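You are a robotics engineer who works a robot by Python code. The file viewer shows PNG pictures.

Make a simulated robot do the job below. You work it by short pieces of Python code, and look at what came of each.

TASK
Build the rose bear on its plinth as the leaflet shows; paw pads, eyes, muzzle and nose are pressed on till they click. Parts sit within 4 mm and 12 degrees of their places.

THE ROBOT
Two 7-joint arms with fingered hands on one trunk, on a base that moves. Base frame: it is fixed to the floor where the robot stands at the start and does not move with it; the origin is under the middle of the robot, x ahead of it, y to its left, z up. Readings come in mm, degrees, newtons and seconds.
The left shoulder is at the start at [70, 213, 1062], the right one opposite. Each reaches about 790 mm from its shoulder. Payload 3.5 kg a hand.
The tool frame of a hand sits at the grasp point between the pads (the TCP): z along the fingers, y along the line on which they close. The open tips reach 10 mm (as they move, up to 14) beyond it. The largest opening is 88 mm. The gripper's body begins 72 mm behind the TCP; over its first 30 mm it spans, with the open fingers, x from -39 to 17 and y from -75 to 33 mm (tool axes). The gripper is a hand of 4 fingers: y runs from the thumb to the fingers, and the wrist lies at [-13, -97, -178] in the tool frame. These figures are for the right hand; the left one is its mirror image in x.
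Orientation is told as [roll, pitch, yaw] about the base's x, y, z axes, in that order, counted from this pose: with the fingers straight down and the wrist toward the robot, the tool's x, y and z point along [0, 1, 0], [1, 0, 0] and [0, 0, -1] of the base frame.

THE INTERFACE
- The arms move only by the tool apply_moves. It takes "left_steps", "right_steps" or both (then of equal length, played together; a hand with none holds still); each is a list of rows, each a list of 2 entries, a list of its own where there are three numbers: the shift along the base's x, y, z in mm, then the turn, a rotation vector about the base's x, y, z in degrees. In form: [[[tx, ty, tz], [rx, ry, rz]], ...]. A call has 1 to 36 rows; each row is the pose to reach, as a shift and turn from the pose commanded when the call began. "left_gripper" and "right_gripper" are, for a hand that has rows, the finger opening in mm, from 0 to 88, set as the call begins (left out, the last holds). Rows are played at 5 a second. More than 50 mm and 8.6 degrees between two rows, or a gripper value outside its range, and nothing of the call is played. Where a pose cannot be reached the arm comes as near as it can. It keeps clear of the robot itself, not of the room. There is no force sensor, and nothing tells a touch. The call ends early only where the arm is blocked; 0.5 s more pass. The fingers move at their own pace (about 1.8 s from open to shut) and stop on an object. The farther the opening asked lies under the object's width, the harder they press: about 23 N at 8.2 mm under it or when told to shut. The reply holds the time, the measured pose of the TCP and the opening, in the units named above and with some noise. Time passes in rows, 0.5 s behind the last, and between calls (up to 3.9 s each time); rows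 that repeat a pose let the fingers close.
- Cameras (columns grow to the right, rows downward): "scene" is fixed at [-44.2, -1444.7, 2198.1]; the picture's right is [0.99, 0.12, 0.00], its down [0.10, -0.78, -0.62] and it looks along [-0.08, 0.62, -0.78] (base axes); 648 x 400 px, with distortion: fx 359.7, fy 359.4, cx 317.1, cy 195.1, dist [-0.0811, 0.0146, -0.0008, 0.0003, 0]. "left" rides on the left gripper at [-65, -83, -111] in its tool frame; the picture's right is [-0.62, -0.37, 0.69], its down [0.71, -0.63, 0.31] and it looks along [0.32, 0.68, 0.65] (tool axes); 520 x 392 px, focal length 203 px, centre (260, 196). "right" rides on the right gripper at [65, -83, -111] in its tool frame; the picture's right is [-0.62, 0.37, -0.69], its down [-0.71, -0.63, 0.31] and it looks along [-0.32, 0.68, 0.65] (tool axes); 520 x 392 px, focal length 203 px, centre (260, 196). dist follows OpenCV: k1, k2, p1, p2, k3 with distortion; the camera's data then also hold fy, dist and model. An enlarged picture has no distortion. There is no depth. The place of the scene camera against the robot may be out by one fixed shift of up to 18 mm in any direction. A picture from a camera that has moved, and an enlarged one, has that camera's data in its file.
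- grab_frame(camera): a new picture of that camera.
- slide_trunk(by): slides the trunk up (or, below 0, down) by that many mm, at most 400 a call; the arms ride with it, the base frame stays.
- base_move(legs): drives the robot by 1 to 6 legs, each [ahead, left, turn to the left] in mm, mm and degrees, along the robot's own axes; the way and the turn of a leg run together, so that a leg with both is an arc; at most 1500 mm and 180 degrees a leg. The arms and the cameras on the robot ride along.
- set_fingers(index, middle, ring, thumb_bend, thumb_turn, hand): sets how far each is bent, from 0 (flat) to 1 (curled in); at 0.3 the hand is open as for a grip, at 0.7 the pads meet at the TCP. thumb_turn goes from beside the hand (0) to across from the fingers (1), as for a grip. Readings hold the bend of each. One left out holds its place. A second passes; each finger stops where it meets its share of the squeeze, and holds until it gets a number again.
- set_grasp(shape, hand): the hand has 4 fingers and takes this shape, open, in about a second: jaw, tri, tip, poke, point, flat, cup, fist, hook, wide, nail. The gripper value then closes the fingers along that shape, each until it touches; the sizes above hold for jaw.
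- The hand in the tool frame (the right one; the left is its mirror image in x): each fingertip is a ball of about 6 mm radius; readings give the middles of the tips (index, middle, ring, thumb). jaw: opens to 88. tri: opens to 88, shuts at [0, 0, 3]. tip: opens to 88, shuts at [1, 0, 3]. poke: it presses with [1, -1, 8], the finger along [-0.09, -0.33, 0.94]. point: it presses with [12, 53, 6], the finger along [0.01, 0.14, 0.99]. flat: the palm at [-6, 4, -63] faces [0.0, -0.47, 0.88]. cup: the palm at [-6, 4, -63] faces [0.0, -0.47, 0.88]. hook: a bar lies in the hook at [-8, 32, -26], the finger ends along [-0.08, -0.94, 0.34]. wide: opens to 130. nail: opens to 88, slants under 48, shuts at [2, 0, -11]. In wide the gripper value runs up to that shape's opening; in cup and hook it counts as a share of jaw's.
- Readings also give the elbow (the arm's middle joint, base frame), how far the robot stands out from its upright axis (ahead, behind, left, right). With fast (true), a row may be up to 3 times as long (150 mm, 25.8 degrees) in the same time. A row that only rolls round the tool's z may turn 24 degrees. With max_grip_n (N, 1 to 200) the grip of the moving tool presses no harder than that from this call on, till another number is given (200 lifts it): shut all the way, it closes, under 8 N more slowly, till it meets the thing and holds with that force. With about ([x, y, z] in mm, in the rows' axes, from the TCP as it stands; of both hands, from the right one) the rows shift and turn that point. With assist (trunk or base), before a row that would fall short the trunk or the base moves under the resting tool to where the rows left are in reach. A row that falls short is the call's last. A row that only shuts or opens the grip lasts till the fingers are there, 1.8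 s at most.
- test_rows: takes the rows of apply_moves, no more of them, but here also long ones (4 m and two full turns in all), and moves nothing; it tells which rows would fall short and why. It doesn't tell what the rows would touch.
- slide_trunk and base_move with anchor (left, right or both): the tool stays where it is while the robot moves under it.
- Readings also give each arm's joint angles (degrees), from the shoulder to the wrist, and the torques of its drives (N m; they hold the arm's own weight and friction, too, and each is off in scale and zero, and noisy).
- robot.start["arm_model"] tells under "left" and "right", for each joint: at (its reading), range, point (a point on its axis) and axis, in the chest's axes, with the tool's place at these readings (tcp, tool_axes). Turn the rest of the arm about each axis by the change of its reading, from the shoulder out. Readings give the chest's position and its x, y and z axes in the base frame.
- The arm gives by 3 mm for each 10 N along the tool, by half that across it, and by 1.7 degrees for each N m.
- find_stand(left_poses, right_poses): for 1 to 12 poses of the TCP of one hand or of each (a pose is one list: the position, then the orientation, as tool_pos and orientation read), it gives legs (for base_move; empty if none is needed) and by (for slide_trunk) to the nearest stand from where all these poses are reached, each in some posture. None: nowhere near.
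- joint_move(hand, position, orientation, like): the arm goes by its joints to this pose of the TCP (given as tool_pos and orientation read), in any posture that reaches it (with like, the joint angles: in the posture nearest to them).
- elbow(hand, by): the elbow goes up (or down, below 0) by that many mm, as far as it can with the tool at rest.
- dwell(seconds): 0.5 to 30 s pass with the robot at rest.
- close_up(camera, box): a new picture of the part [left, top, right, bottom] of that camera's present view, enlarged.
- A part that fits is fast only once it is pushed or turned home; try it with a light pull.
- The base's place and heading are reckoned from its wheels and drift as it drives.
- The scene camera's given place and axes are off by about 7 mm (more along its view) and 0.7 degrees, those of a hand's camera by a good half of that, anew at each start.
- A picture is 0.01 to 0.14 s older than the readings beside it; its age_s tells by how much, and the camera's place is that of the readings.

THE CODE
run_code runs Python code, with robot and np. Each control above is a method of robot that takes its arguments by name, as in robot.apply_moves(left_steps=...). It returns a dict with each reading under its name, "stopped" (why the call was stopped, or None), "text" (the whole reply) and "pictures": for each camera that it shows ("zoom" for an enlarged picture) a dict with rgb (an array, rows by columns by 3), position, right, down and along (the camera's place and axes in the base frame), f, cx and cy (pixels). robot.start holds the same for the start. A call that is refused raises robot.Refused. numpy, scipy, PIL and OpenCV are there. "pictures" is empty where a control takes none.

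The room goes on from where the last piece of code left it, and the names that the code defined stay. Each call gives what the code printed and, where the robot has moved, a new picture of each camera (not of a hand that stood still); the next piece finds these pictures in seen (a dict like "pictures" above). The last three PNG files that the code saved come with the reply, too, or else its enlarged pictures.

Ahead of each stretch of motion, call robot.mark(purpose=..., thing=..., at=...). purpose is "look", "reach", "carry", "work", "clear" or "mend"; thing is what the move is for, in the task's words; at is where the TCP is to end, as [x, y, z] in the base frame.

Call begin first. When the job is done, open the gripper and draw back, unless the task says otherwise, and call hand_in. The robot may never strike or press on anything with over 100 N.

Request:
begin()

```text
The code runs in /workdir/runs/start0.
time_s: 0.0
left_tool_pos: [548.3, 53.3, 1031.2]
left_orientation: [0.1, 0.1, 0.1]
left_opening: 87.8
left_shape: jaw
left_bend: [0.3, 0.3, 0.3, 0.3, 0.97]
left_fingertips: [[-5.4, 48.7, 2.2], [9.2, 49.6, 4.1], [23.3, 50.1, -0.5], [0.2, -50.3, 1.4]]
left_joint angles: [150.0, 4.9, 44.1, 94.1, 45.0, -19.9, -2.2]
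left_joint torques: [11.54, 2.47, 2.55, -4.79, -0.08, 0.38, 0.1]
left_elbow: [235.9, 217.0, 1305.8]
right_tool_pos: [366.2, -426.9, 1045.9]
right_orientation: [0.0, 0.2, 0.0]
right_opening: 87.5
right_shape: jaw
right_bend: [0.3, 0.3, 0.3, 0.3, 0.97]
right_fingertips: [[5.6, 48.8, 2.2], [-9.2, 50.3, 2.9], [-22.8, 49.6, -0.3], [-0.3, -50.1, 0.9]]
right_joint angles: [163.5, -3.4, -72.1, 118.2, -58.9, -24.9, -26.0]
right_joint torques: [8.49, -3.35, -1.02, -3.03, -0.48, 0.41, 0.09]
right_elbow: [161.4, -222.0, 1343.0]
trunk travel left (down, up): [-625.0, 215.0]
robot x, y, heading: [-0.7, -1.1, 0.3]
stands out: [612.0, 265.0, 282.0, 488.0]
chest position: [3.3, -1.8, 1060.3]
chest axes: [[1.0, 0.0, -0.0025], [0.0, 1.0, 0.0009], [0.0025, -0.0009, 1.0]]
at 0 s; pictures: scene, right, left
```

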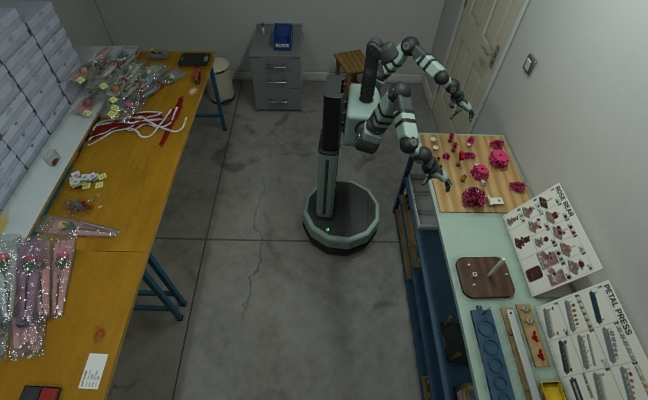

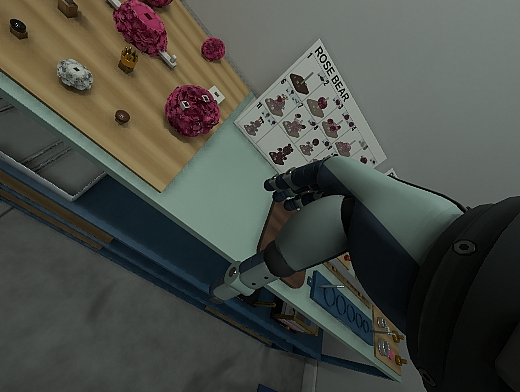

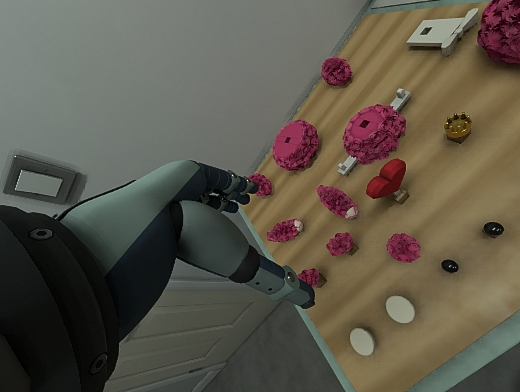

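```python
from PIL import Image
import cv2, json
def save(p,name): Image.fromarray(p['rgb']).save(name)
def cu(cam,box,name):
    r=robot.close_up(camera=cam,box=box); p=r['pictures']['zoom']; save(p,name); return p
p1=cu('scene',[495,175,615,305],'a.png')
p2=cu('right',[230,30,390,180],'b.png')
p3=cu('scene',[410,120,540,220],'c.png')
print(p1['rgb'].shape,{k:v for k,v in p1.items() if k!='rgb'})
print(robot.start.keys()); print(robot.start['arm_model'])
```

```text
(398, 648, 3) {'position': array([  -44.2, -1444.7,  2198.1]), 'right': array([0.9925, 0.1226, 0.    ]), 'down': array([ 0.0962, -0.7786, -0.6201]), 'along': array([-0.076 ,  0.6154, -0.7846]), 'f': 1034.6, 'cx': -392.8, 'cy': 60.4, 'age_s': 0.083}
dict_keys(['stopped', 'text', 'time_s', 'left_tool_pos', 'left_orientation', 'left_opening', 'left_shape', 'left_bend', 'left_fingertips', 'left_joint angles', 'left_joint torques', 'left_elbow', 'right_tool_pos', 'right_orientation', 'right_opening', 'right_shape', 'right_bend', 'right_fingertips', 'right_joint angles', 'right_joint torques', 'right_elbow', 'trunk travel left (down, up)', 'robot x, y, heading', 'stands out', 'chest position', 'chest axes', 'pictures', 'arm_model'])
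{'left': {'at': [149.96, 4.94, 44.11, 94.12, 45.05, -19.9, -2.2], 'range': [[-66.0, 170.0], [-23.0, 147.0], [-147.0, 147.0], [2.0, 144.0], [-84.0, 84.0], [-115.0, 115.0], [-172.0, 172.0]], 'point': [[67.4, 146.4, 0.2], [67.4, 213.9, 0.1], [111.3, 221.6, 76.6], [232.8, 219.4, 246.1], [384.7, 65.8, 189.2], [445.4, 66.7, 149.9], [478.7, 66.7, 106.1]], 'axis': [[0.0, -1.0, 0.0009], [-0.8669, 0.0005, 0.4985], [-0.4966, -0.0868, -0.8636], [0.5726, 0.715, -0.4012], [0.5422, 0.0368, 0.8394], [0.0306, -0.9992, 0.024], [-0.605, 0.0006, 0.7962]], 'slides': [False, False, False, False, False, False, False], 'tcp': [543.0, 54.0, -27.5], 'tool_axes': [[-0.0001, 1.0, -0.0008], [1.0, 0.0001, 0.004], [0.004, -0.0008, -1.0]]}, 'right': {'at': [163.5, -3.38, -72.1, 118.2, -58.89, -24.92, -25.97], 'range': [[-66.0, 170.0], [-23.0, 147.0], [-147.0, 147.0], [2.0, 144.0], [-84.0, 84.0], [-115.0, 115.0], [-172.0, 172.0]], 'point': [[67.4, -144.4, 0.5], [67.4, -211.9, 0.5], [92.2, -206.6, 85.3], [159.3, -221.7, 282.2], [201.9, -425.0, 199.7], [263.4, -438.3, 164.1], [296.7, -438.4, 120.3]], 'axis': [[0.0, -1.0, 0.0009], [0.9595, -0.0003, -0.2816], [0.2811, 0.0599, 0.9578], [0.908, 0.3065, -0.2856], [-0.3945, 0.3961, -0.8291], [-0.3484, -0.8994, -0.2639], [0.6049, -0.0006, -0.7963]], 'slides': [False, False, False, False, False, False, False], 'tcp': [361.0, -425.9, -13.4], 'tool_axes': [[-0.0003, 1.0, -0.001], [1.0, 0.0003, 0.0038], [0.0038, -0.001, -1.0]]}}
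at 0 s; pictures: a.png, b.png, c.png
```

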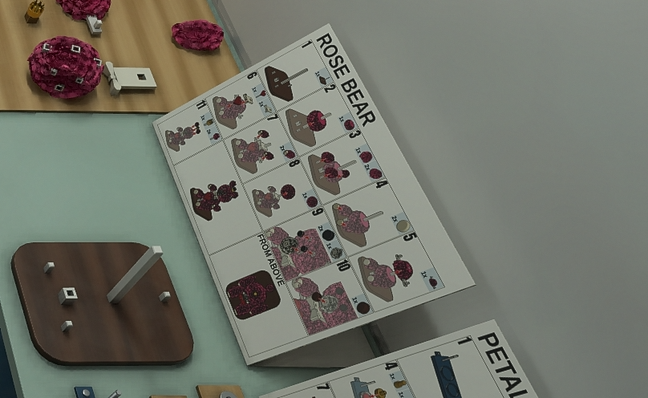

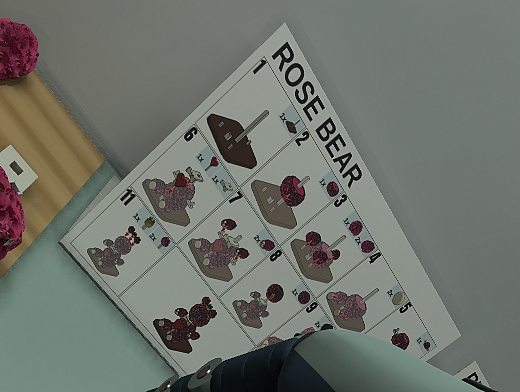

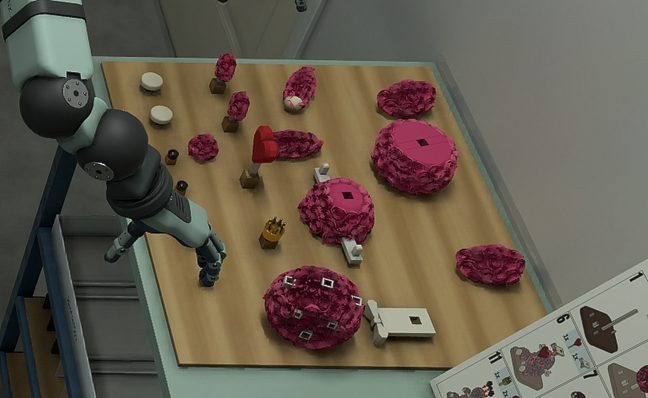

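```python
ps=[]
for b in [[500,180,608,247],[500,215,608,282],[500,240,608,307]]:
    ps.append(cu('scene',b,'t.png'))
def ray(p,u,v):
    d=np.array(p['along'])+np.array(p['right'])*(u-p['cx'])/p['f']+np.array(p['down'])*(v-p['cy'])/p['f']
    return d/np.linalg.norm(d)
def proj(p,X):
    X=np.asarray(X,float)-np.array(p['position'])
    z=X@np.array(p['along'])
    return np.stack([p['cx']+p['f']*(X@np.array(p['right']))/z,p['cy']+p['f']*(X@np.array(p['down']))/z],-1)
# corners in p1: TL, TR, BR, BL
cs=[(329,24),(476,285),(247,366),(153,122)]
rays=[ray(p1,*c) for c in cs]
W,H=1800,1300
def warp(p,rays,W,H):
    src=np.array([proj(p,np.array(p['position'])+r*1000) for r in rays],np.float32)
    M=cv2.getPerspectiveTransform(src,np.array([[0,0],[W,0],[W,H],[0,H]],np.float32))
    im=cv2.warpPerspective(p['rgb'],M,(W,H),flags=cv2.INTER_CUBIC)
    m=cv2.warpPerspective(np.ones(p['rgb'].shape[:2],np.float32),M,(W,H))
    return im,(m>0.999)
acc=np.zeros((H,W,3));n=np.zeros((H,W))
for p in ps:
    im,m=warp(p,rays,W,H); acc+=im*m[...,None]; n+=m
out=(acc/np.maximum(n,1)[...,None]).astype(np.uint8)
Image.fromarray(out).save('a.png')
print([p['f'] for p in ps])
```

```text
[1940.6, 1924.4, 1912.9]
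at 0 s; pictures: t.png, a.png
```

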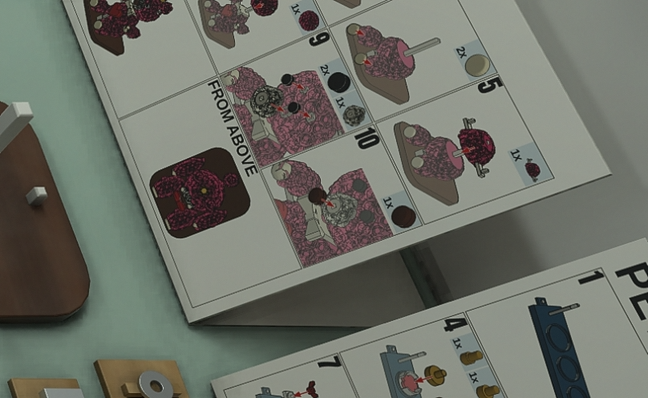

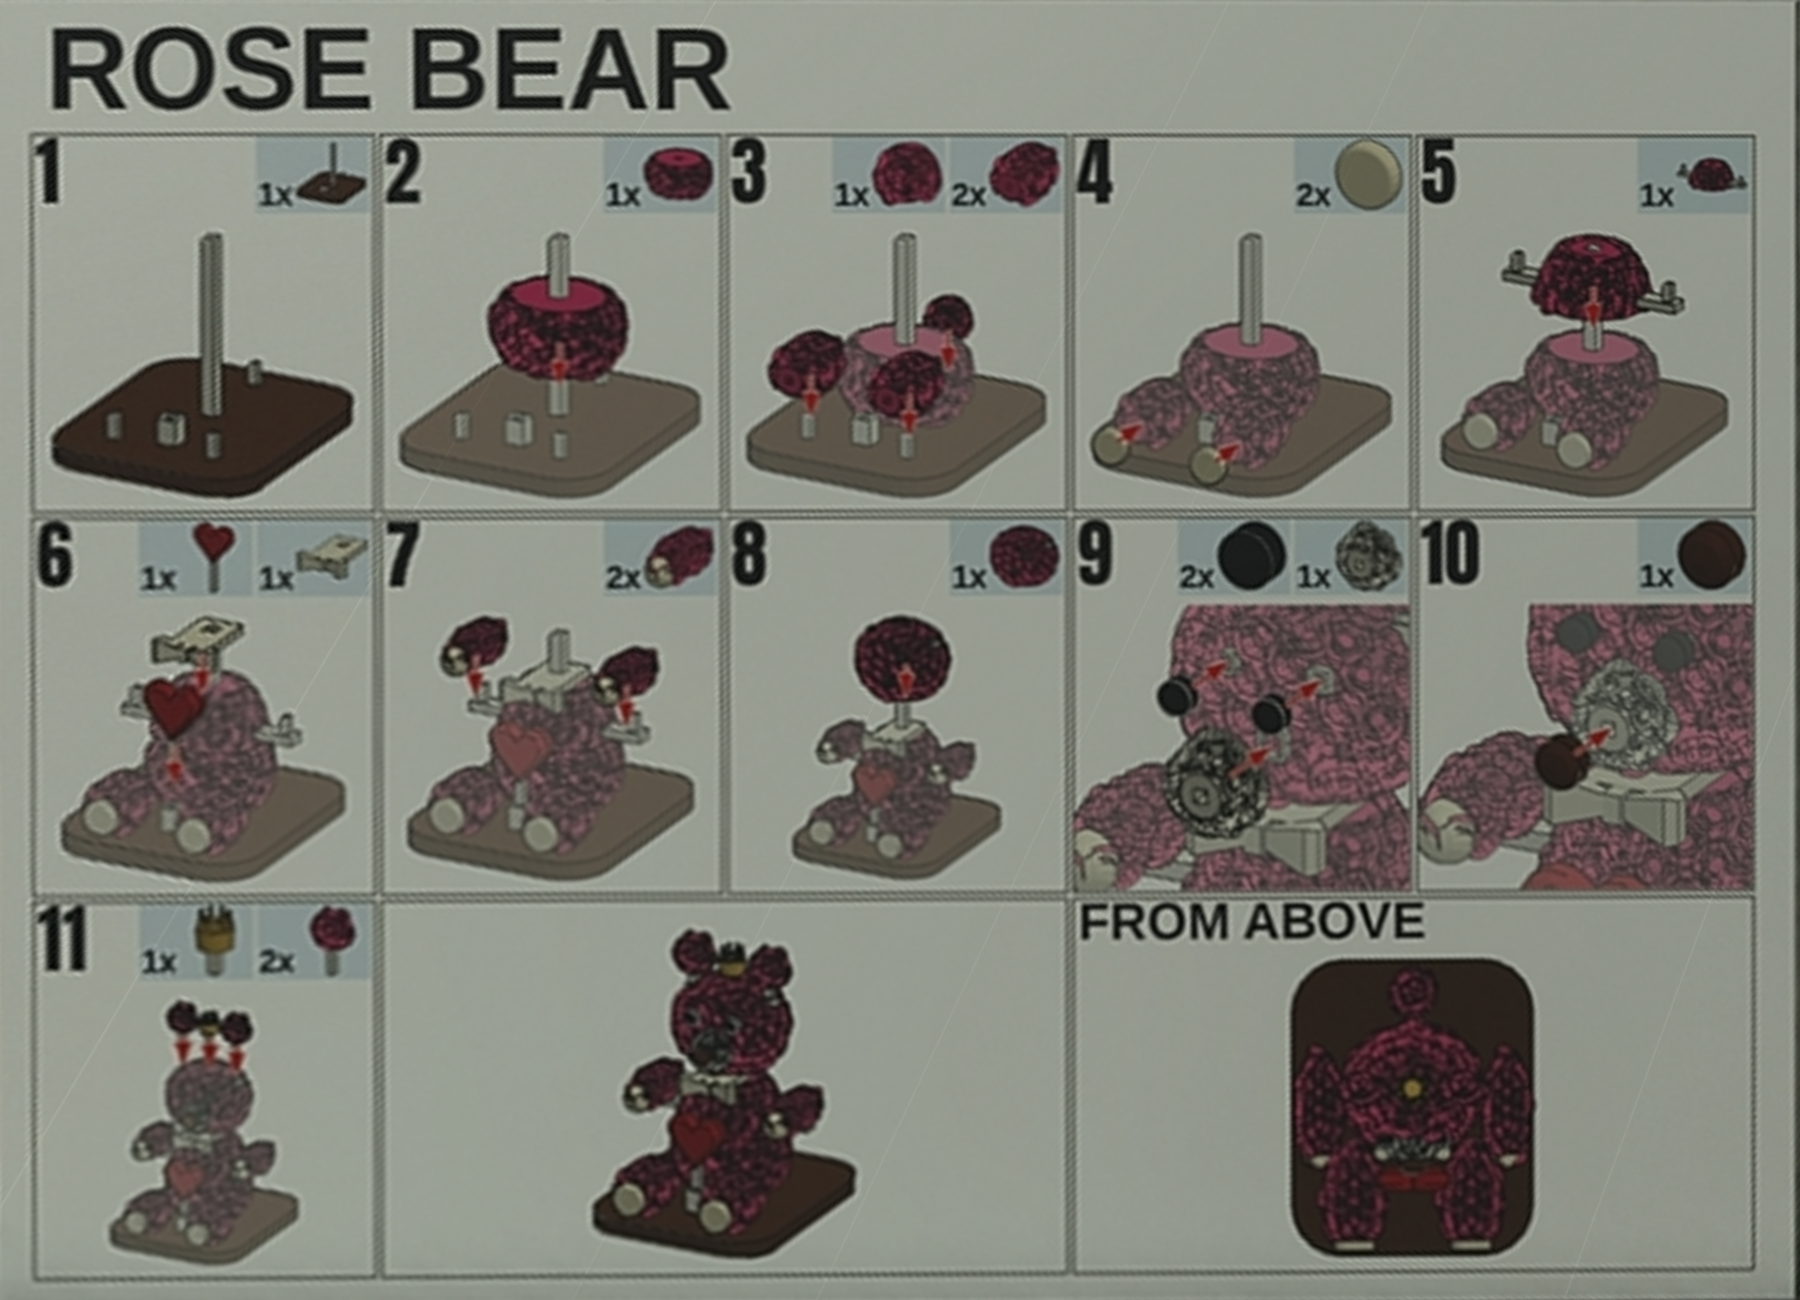

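```python
S0={c:robot.start['pictures'][c] for c in ['scene','left','right']}
for c in S0: print(c,{k:v for k,v in S0[c].items() if k!='rgb'})
def mosaic(cam,box,z=6,name='a.png',scale=None):
    # tile close-ups in full resolution and merge in to one virtual pinhole picture
    Wc,Hc=(648,400) if cam=='scene' else (520,392)
    tw,th=Wc/z,Hc/z
    l,t,r,b=box
    nx=max(1,int(np.ceil((r-l-tw)/(tw*0.9)))+1); ny=max(1,int(np.ceil((b-t-th)/(th*0.9)))+1)
    xs=np.linspace(l,r-tw,nx) if nx>1 else [(l+r-tw)/2]
    ys=np.linspace(t,b-th,ny) if ny>1 else [(t+b-th)/2]
    ps=[]
    for y in ys:
        for x in xs:
            x=min(max(x,0),Wc-tw); y=min(max(y,0),Hc-th)
            bx=[int(round(x)),int(round(y)),int(round(x+tw)),int(round(y+th))]
            ps.append(robot.close_up(camera=cam,box=bx)['pictures']['zoom'])
    f=scale or np.mean([p['f'] for p in ps])
    ex=[]
    for p in ps:
        h,w=p['rgb'].shape[:2]
        ex.append([(0-p['cx'])/p['f']*f,(0-p['cy'])/p['f']*f,(w-p['cx'])/p['f']*f,(h-p['cy'])/p['f']*f])
    ex=np.array(ex); x0,y0=np.floor(ex[:,0].min()),np.floor(ex[:,1].min()); W=int(ex[:,2].max()-x0);H=int(ex[:,3].max()-y0)
    acc=np.zeros((H,W,3),np.float32); n=np.zeros((H,W),np.float32)
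    for p in ps:
        s=f/p['f']; M=np.array([[s,0,-p['cx']*s-x0],[0,s,-p['cy']*s-y0]])
        im=cv2.warpAffine(p['rgb'],M,(W,H),flags=cv2.INTER_CUBIC,borderMode=cv2.BORDER_REPLICATE)
        m=cv2.warpAffine(np.ones(p['rgb'].shape[:2],np.float32),M,(W,H))>0.99
        acc+=im*m[...,None]; n+=m
    q=dict(ps[0]); q['rgb']=(acc/np.maximum(n,1)[...,None]).astype(np.uint8); q['f']=f;q['cx']=-x0;q['cy']=-y0
    for k in ['position','right','down','along']: q[k]=np.mean([p[k] for p in ps],0)
    if name: save(q,name)
    return q
L0=mosaic('left',[230,0,520,380],z=4,name='a.png')
R0=mosaic('right',[0,0,250,150],z=6,name='b.png')
print(L0['rgb'].shape,R0['rgb'].shape)
```

```text
scene {'position': array([  -44.2, -1444.7,  2198.1]), 'right': array([0.9925, 0.1226, 0.    ]), 'down': array([ 0.0962, -0.7786, -0.6201]), 'along': array([-0.076 ,  0.6154, -0.7846]), 'f': 359.7, 'cx': 317.1, 'cy': 195.1, 'fy': 359.4, 'dist': array([-0.0811,  0.0146, -0.0008,  0.0003,  0.    ]), 'model': 'radial', 'age_s': 0.083}
left {'position': array([ 464.1,  -12.9, 1142.5]), 'right': array([-0.3688, -0.6196, -0.6929]), 'down': array([-0.6303,  0.7146, -0.3035]), 'along': array([ 0.6831,  0.3248, -0.6541]), 'f': 203.0, 'cx': 260.0, 'cy': 196.0, 'age_s': 0.049}
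right {'position': array([ 281.8, -360.2, 1158.5]), 'right': array([ 0.3695, -0.6207,  0.6915]), 'down': array([-0.6306, -0.7141, -0.3041]), 'along': array([ 0.6825, -0.3235, -0.6553]), 'f': 203.0, 'cx': 260.0, 'cy': 196.0, 'age_s': 0.025}
(1520, 1161, 3) (897, 1492, 3)
at 0 s; pictures: a.png, b.png
```

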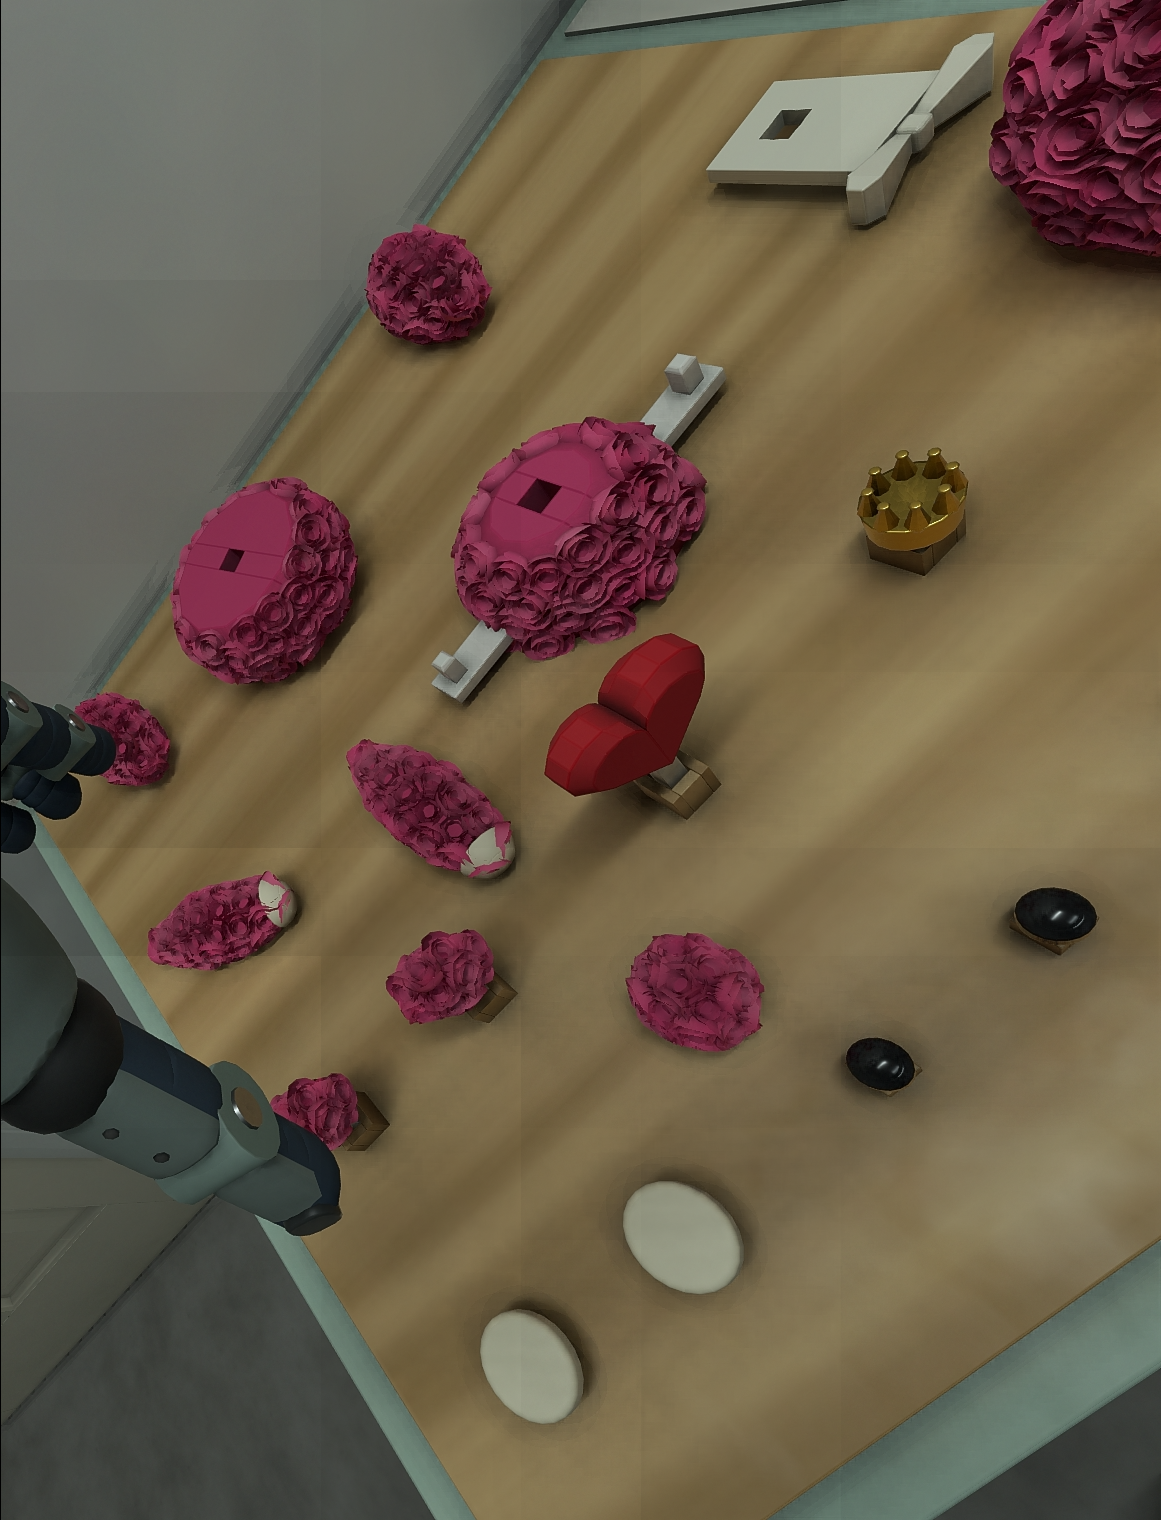

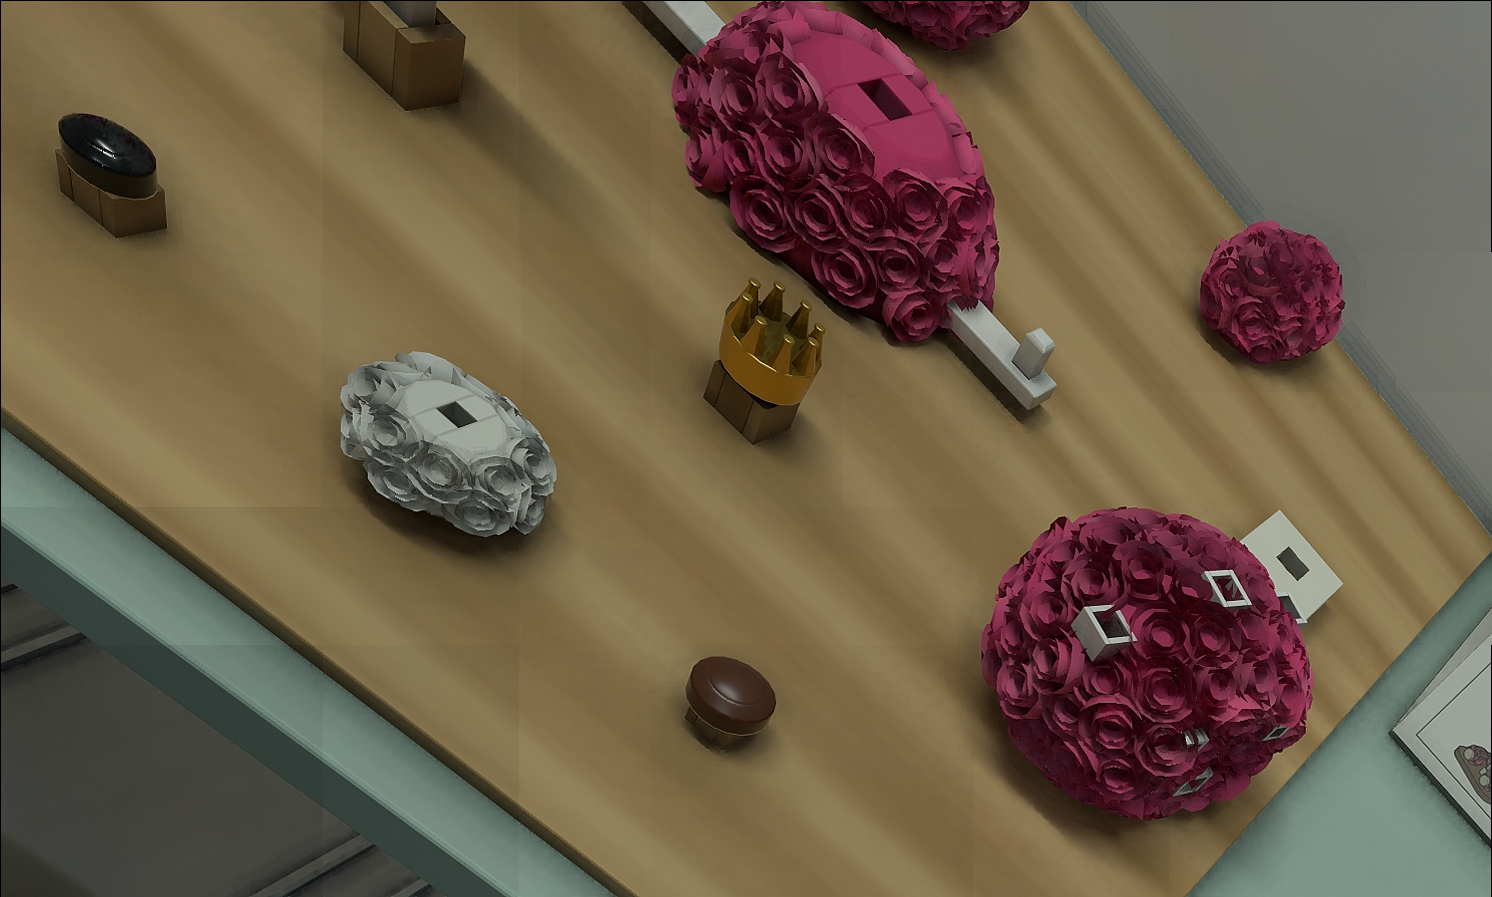

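```python
SC0=mosaic('scene',[410,120,540,310],z=6,name='a.png')
RL=mosaic('right',[232,35,390,185],z=6,name=None)
# rectify leaflet from right cam
csR=[(285,22),(459,337),None,(59,241)]
save(RL,'b.png')
print(SC0['rgb'].shape,SC0['f'],SC0['cx'],SC0['cy'])
```

```text
(1122, 789, 3) 2038.8874999999998 -526.0 443.0
at 0 s; pictures: a.png, b.png
```

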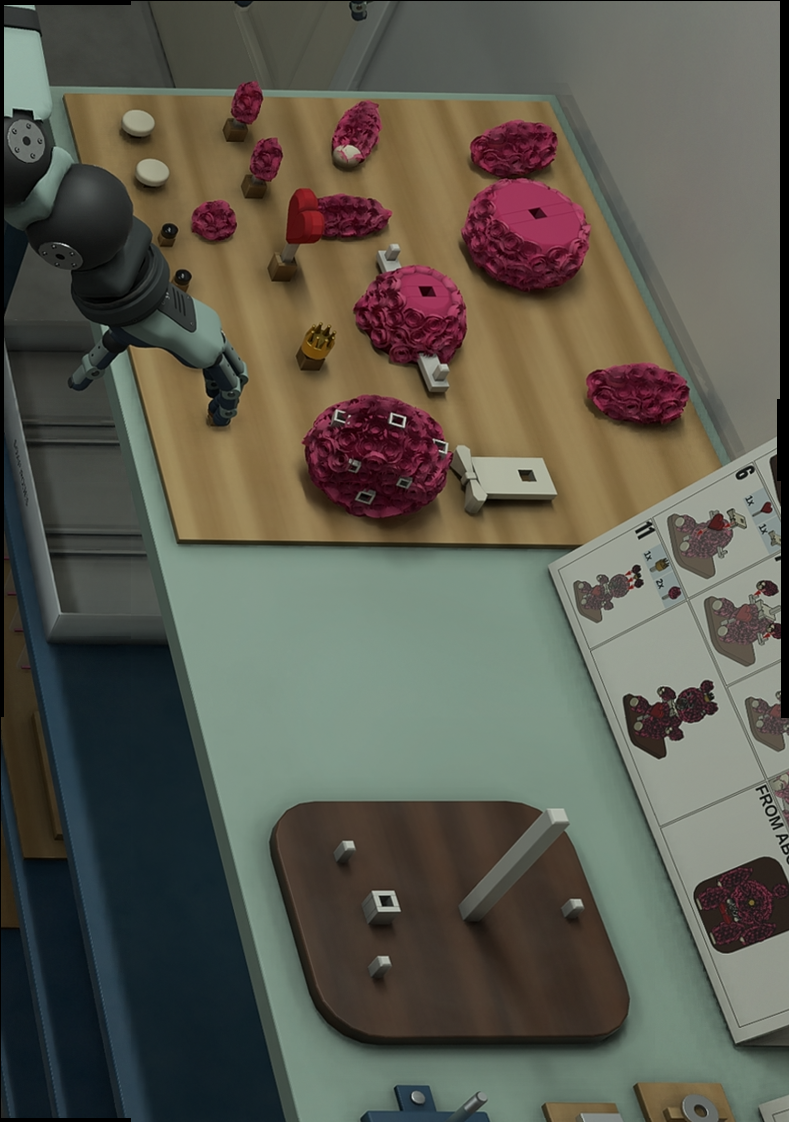

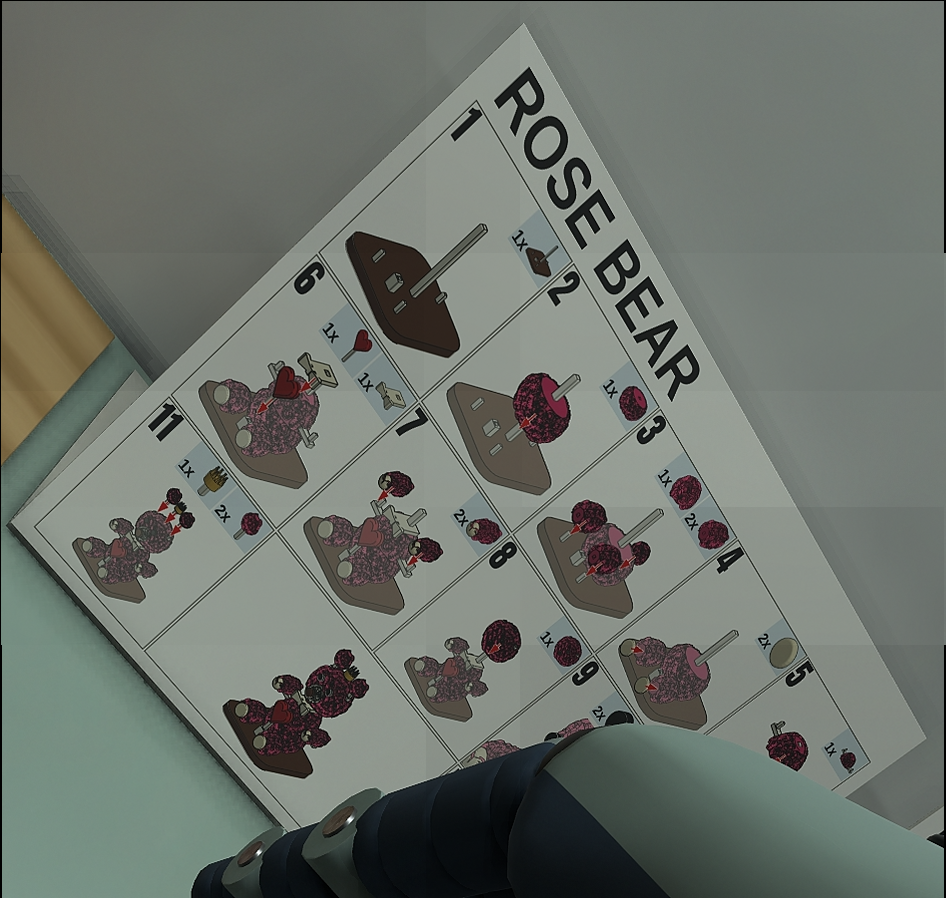

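```python
def tri(obs):
    A=np.zeros((3,3));b=np.zeros(3)
    for p,uv in obs:
        d=ray(p,*uv); M=np.eye(3)-np.outer(d,d); A+=M;b+=M@p['position']
    X=np.linalg.solve(A,b)
    res=[np.linalg.norm(np.cross(X-p['position'],ray(p,*uv))) for p,uv in obs]
    return X,np.round(res,1)
def onz(p,uv,z):
    d=ray(p,*uv); return p['position']+d*(z-p['position'][2])/d[2]
np.set_printoptions(precision=1,suppress=True,linewidth=160)
C={'chesthole':[(539,494),(887,97),(428,291)],'pegR':[(681,360),(1042,338),(442,367)],'pegL':[(443,660),None,(393,249)],
'collarhole':[(785,124),(1293,563),(527,475)],'bellyhole':[(231,560),None,(537,213)],'cornerFR':[(541,60),(1490,548),None],
'crown':[(913,478),(781,313),(320,333)],'eye2':[(1056,910),(108,140),(183,275)],'legR':[(428,285),(1272,290),(638,394)],'collarcorner':[(708,170),(1280,511),(542,458)],'collarcorner2':[(775,82),(1342,583),(556,493)]}
for k,v in C.items():
    o=[(p,uv) for p,uv in zip([L0,R0,SC0],v) if uv]
    print(k,tri(o), tri(o[:2]) if len(o)==3 else '')
```

```text
chesthole (array([ 676.7, -100.1,  854.6]), array([16.2, 13.3, 24.4])) (array([702.1, -95.7, 846.6]), array([2., 2.]))
pegR (array([ 686.8, -169.8,  833.3]), array([17.1, 13.1, 26.1])) (array([ 711.2, -167.9,  827.3]), array([1.4, 1.4]))
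pegL (array([660.9, -26.6, 832.1]), array([21.3, 21.3])) 
collarhole (array([ 744.4, -270.9,  817.9]), array([15.9, 11.9, 24.5])) (array([ 767.6, -271.6,  813.6]), array([1.3, 1.3]))
bellyhole (array([772. ,  -1.3, 870.1]), array([15.7, 15.7])) 
cornerFR (array([ 957.8, -309.3,  794.1]), array([0.9, 0.9])) 
crown (array([ 585.2, -152.6,  841.2]), array([17.4, 14.3, 29.5])) (array([ 605.2, -150.6,  838.8]), array([1., 1.]))
eye2 (array([483. , -74. , 812.8]), array([16.3, 16.5, 32.1])) (array([499.4, -73.5, 816.7]), array([0.4, 0.4]))
legR (array([ 850.2, -171.2,  826.8]), array([15. , 11.6, 21.8])) (array([ 878.1, -168. ,  820.8]), array([2.2, 2.2]))
collarcorner (array([ 760.1, -250.4,  818.1]), array([15.7, 12.2, 23.9])) (array([ 784.5, -250.7,  812.8]), array([1.8, 1.8]))
collarcorner2 (array([ 764.7, -287.4,  817.7]), array([15.8, 11.6, 24. ])) (array([ 788.5, -288.6,  813.3]), array([1.3, 1.3]))
at 0 s; pictures: none, as the robot has not moved
```

```python
from scipy.optimize import least_squares
from scipy.spatial.transform import Rotation as Rot
def corr(p,x):
    R=Rot.from_rotvec(np.radians(x[3:6])).as_matrix()
    q=dict(p); q['position']=p['position']+x[:3]
    for k in ['right','down','along']: q[k]=R@p[k]
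    return q
pts=[];uvs=[]
for k,v in C.items():
    if all(v):
        pts.append(tri([(L0,v[0]),(R0,v[1])])[0]);uvs.append(v[2])
pts=np.array(pts);uvs=np.array(uvs)
def fr(x):
    q=corr(SC0,x); return np.r_[(proj(q,pts)-uvs).ravel()/2,x[:3]/12,x[3:]/0.6]
s=least_squares(fr,np.zeros(6)); xs=s.x; print(xs,s.fun)
SC=corr(SC0,xs)
print('board corners',[onz(SC,uv,794) for uv in [(178,541),(64,94),(550,100)]])
print('post base',onz(SC,(471,914),803),'pegs',[onz(SC,uv,803) for uv in [(342,857),(377,974),(379,915),(570,915)]])
print('table edge',[onz(SC,uv,788) for uv in [(150,545),(298,1120)]])
def topview(p,z,x0,x1,y0,y1,s=1.5,grid=50):
    # picture: up = +x, left = +y
    H=int((x1-x0)*s);W=int((y1-y0)*s)
    X=x1-np.arange(H)/s;Y=y1-np.arange(W)/s
    P=np.stack(np.broadcast_arrays(X[:,None],Y[None,:],np.full((H,W),z)),-1)
    uv=proj(p,P).astype(np.float32)
    im=cv2.remap(p['rgb'],uv[...,0],uv[...,1],cv2.INTER_CUBIC)
    if grid:
        for x in range(int(np.ceil(x0/grid)*grid),int(x1),grid):
            r=int((x1-x)*s); im[r]=im[r]*0.6+np.array([0,100,100]); cv2.putText(im,str(x),(2,r-2),0,0.45,(255,255,0),1)
        for y in range(int(np.ceil(y0/grid)*grid),int(y1),grid):
            c=min(W-1,int((y1-y)*s)); im[:,c]=im[:,c]*0.6+np.array([0,100,100]); cv2.putText(im,str(y),(c+2,12),0,0.45,(255,255,0),1)
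    return im
Image.fromarray(topview(SC,800,350,1000,-900,250,1.4)).save('a.png')
Image.fromarray(topview(L0,805,400,1000,-350,250,2)).save('b.png')
p=cu('scene',[290,150,480,400],'c.png')
```

```text
[ 25.2  12.6 -15.3   0.3  -0.7  -0.4] [-0.6  0.3  0.7  0.2 -0.2  0.3  1.3 -0.1  1.2  0.3 -1.6 -1.8 -0.3  0.4 -0.1  0.5  2.1  1.1 -1.3  0.4 -1.1 -0.7]
board corners [array([ 470.8, -363.9,  794. ]), array([410.8, 189.8, 794. ]), array([901.6, 244.4, 794. ])]
post base [ 649.1 -688.2  803. ] pegs [array([ 561.3, -652.5,  803. ]), array([ 572.6, -744.5,  803. ]), array([ 581.4, -697.2,  803. ]), array([ 721.7, -680.1,  803. ])]
table edge [array([ 448.9, -366.5,  788. ]), array([ 507.1, -853.9,  788. ])]
Traceback (most recent call last):
  File "code6", line 33, in <module>
    Image.fromarray(topview(SC,800,350,1000,-900,250,1.4)).save('a.png')
                    ~~~~~~~^^^^^^^^^^^^^^^^^^^^^^^^^^^^^^
  File "code6", line 29, in topview
    r=int((x1-x)*s); im[r]=im[r]*0.6+np.array([0,100,100]); cv2.putText(im,str(x),(2,r-2),0,0.45,(255,255,0),1)
                           ~~^^^
IndexError: index 909 is out of bounds for axis 0 with size 909
at 0 s; pictures: none, as the robot has not moved
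```

```python
def topview(p,z,x0,x1,y0,y1,s=1.5,grid=50):
    H=int((x1-x0)*s);W=int((y1-y0)*s)
    X=x1-np.arange(H)/s;Y=y1-np.arange(W)/s
    P=np.stack(np.broadcast_arrays(X[:,None],Y[None,:],np.full((H,W),z)),-1)
    uv=proj(p,P).astype(np.float32)
    im=cv2.remap(p['rgb'],uv[...,0],uv[...,1],cv2.INTER_CUBIC)
    if grid:
        for x in range(int(np.ceil(x0/grid)*grid),int(x1),grid):
            r=min(H-1,int((x1-x)*s)); im[r]=im[r]*0.6+np.array([0,100,100]); cv2.putText(im,str(x),(2,r-2),0,0.45,(255,255,0),1)
        for y in range(int(np.ceil(y0/grid)*grid),int(y1),grid):
            c=min(W-1,int((y1-y)*s)); im[:,c]=im[:,c]*0.6+np.array([0,100,100]); cv2.putText(im,str(y),(c+2,12),0,0.45,(255,255,0),1)
    return im
Image.fromarray(topview(SC,800,350,1000,-900,250,1.4)).save('a.png')
Image.fromarray(topview(L0,805,400,1000,-350,250,2)).save('b.png')
p=mosaic('scene',[290,150,480,400],z=4,name='c.png')
```

```text
at 0 s; pictures: a.png, b.png, c.png
```

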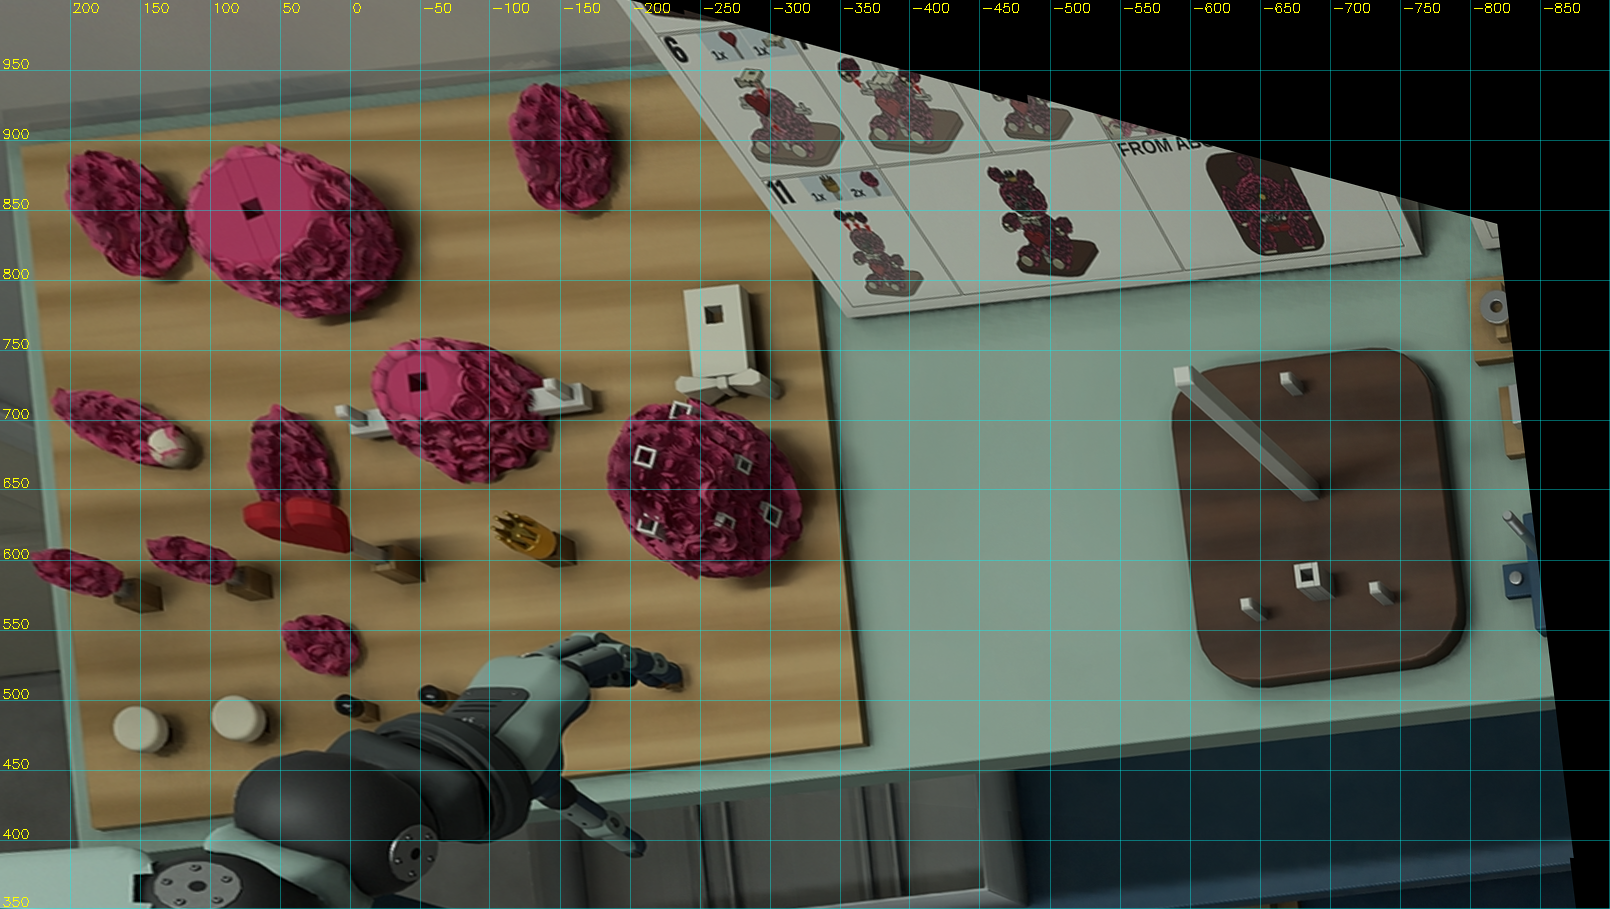

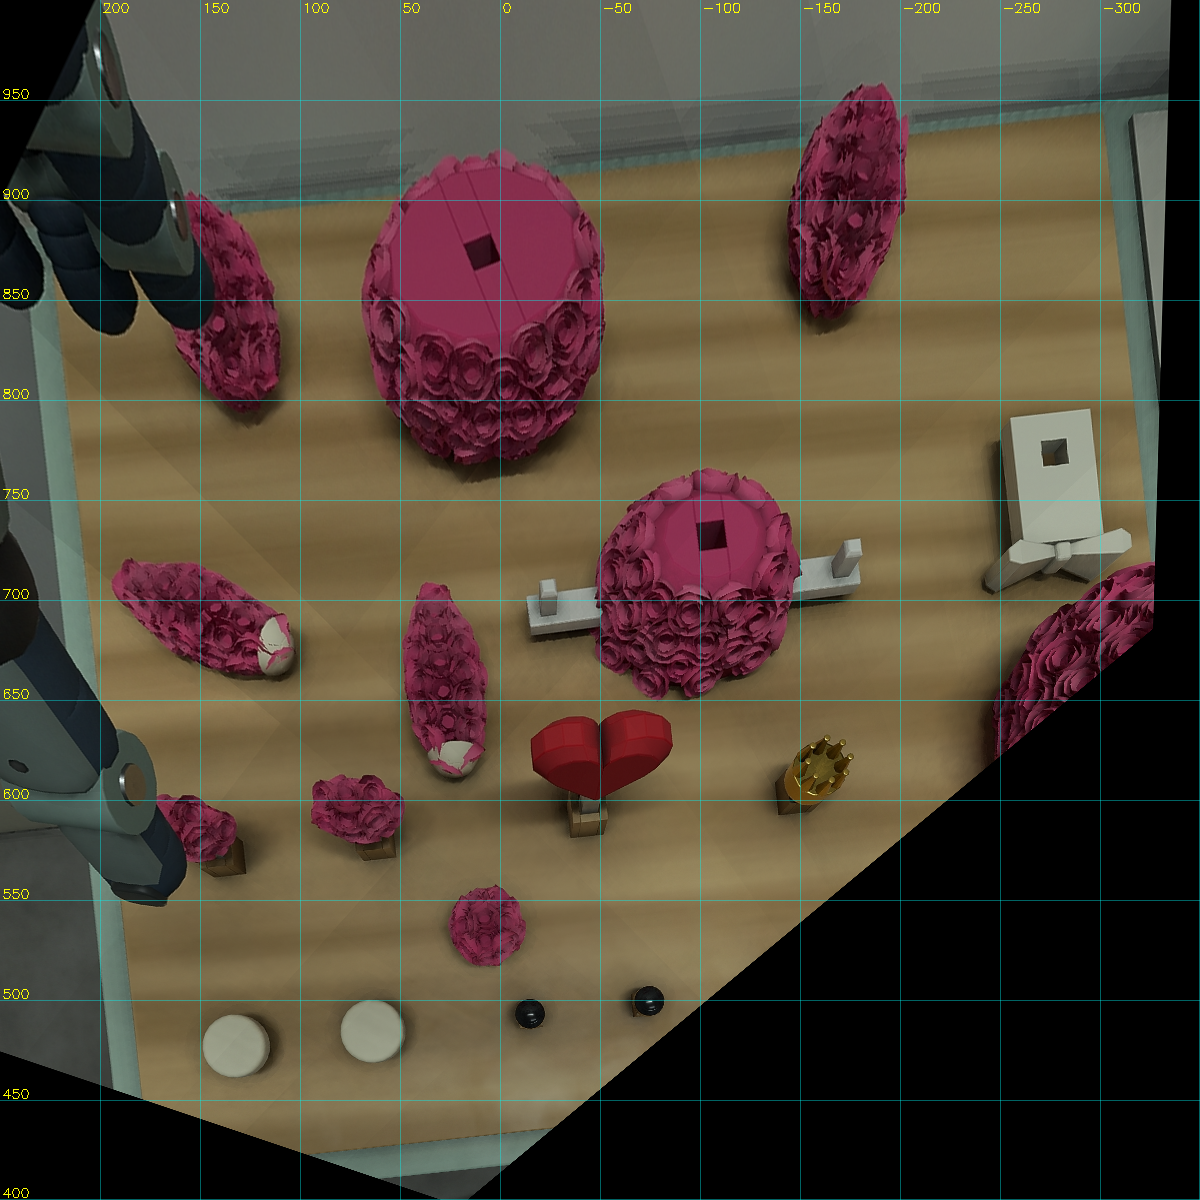

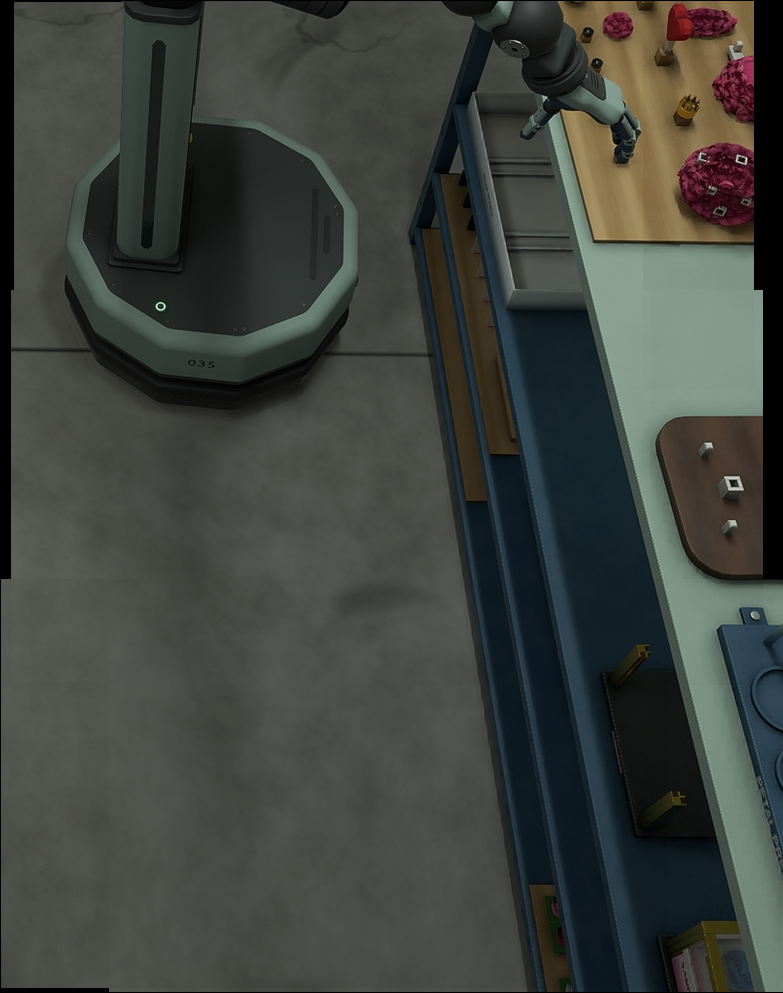

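```python
np.set_printoptions(precision=2,suppress=True,linewidth=160)
for i in range(4):
    r=robot.grab_frame(camera='left'); p=r['pictures']['left']
    print(list(r.keys()) if i==0 else '',p['position'],p['along']*100,r.get('left_tool_pos'),r.get('left_orientation'),r.get('time_s'))
print(r['text'])
def up(p,box,s=2):
    return cv2.resize(p['rgb'][box[1]:box[3],box[0]:box[2]],None,fx=s,fy=s,interpolation=cv2.INTER_CUBIC)
a=cu('left',[300,45,387,110],'t.png'); b=cu('right',[170,15,257,80],'t.png')
c=cu('left',[225,150,312,215],'t.png')
Image.fromarray(np.hstack([up(a,[80,50,380,300]),up(b,[110,80,410,330]),up(c,[60,80,360,330])])).save('a.png')
Image.fromarray(np.vstack([up(SC0,[440,90,720,300],4),up(SC0,[280,350,560,540],4)])).save('b.png')
mosaic('scene',[350,30,490,200],z=6,name='c.png');
```

```text
['stopped', 'text', 'taken', 'pictures'] [ 464.1  -12.9 1142.5] [ 68.31  32.48 -65.41] None None None
 [ 464.1  -12.9 1142.5] [ 68.31  32.48 -65.41] None None None
 [ 464.1  -12.9 1142.5] [ 68.31  32.48 -65.41] None None None
 [ 464.1  -12.9 1142.5] [ 68.31  32.48 -65.41] None None None
taken
at 0 s; pictures: a.png, b.png, c.png
```

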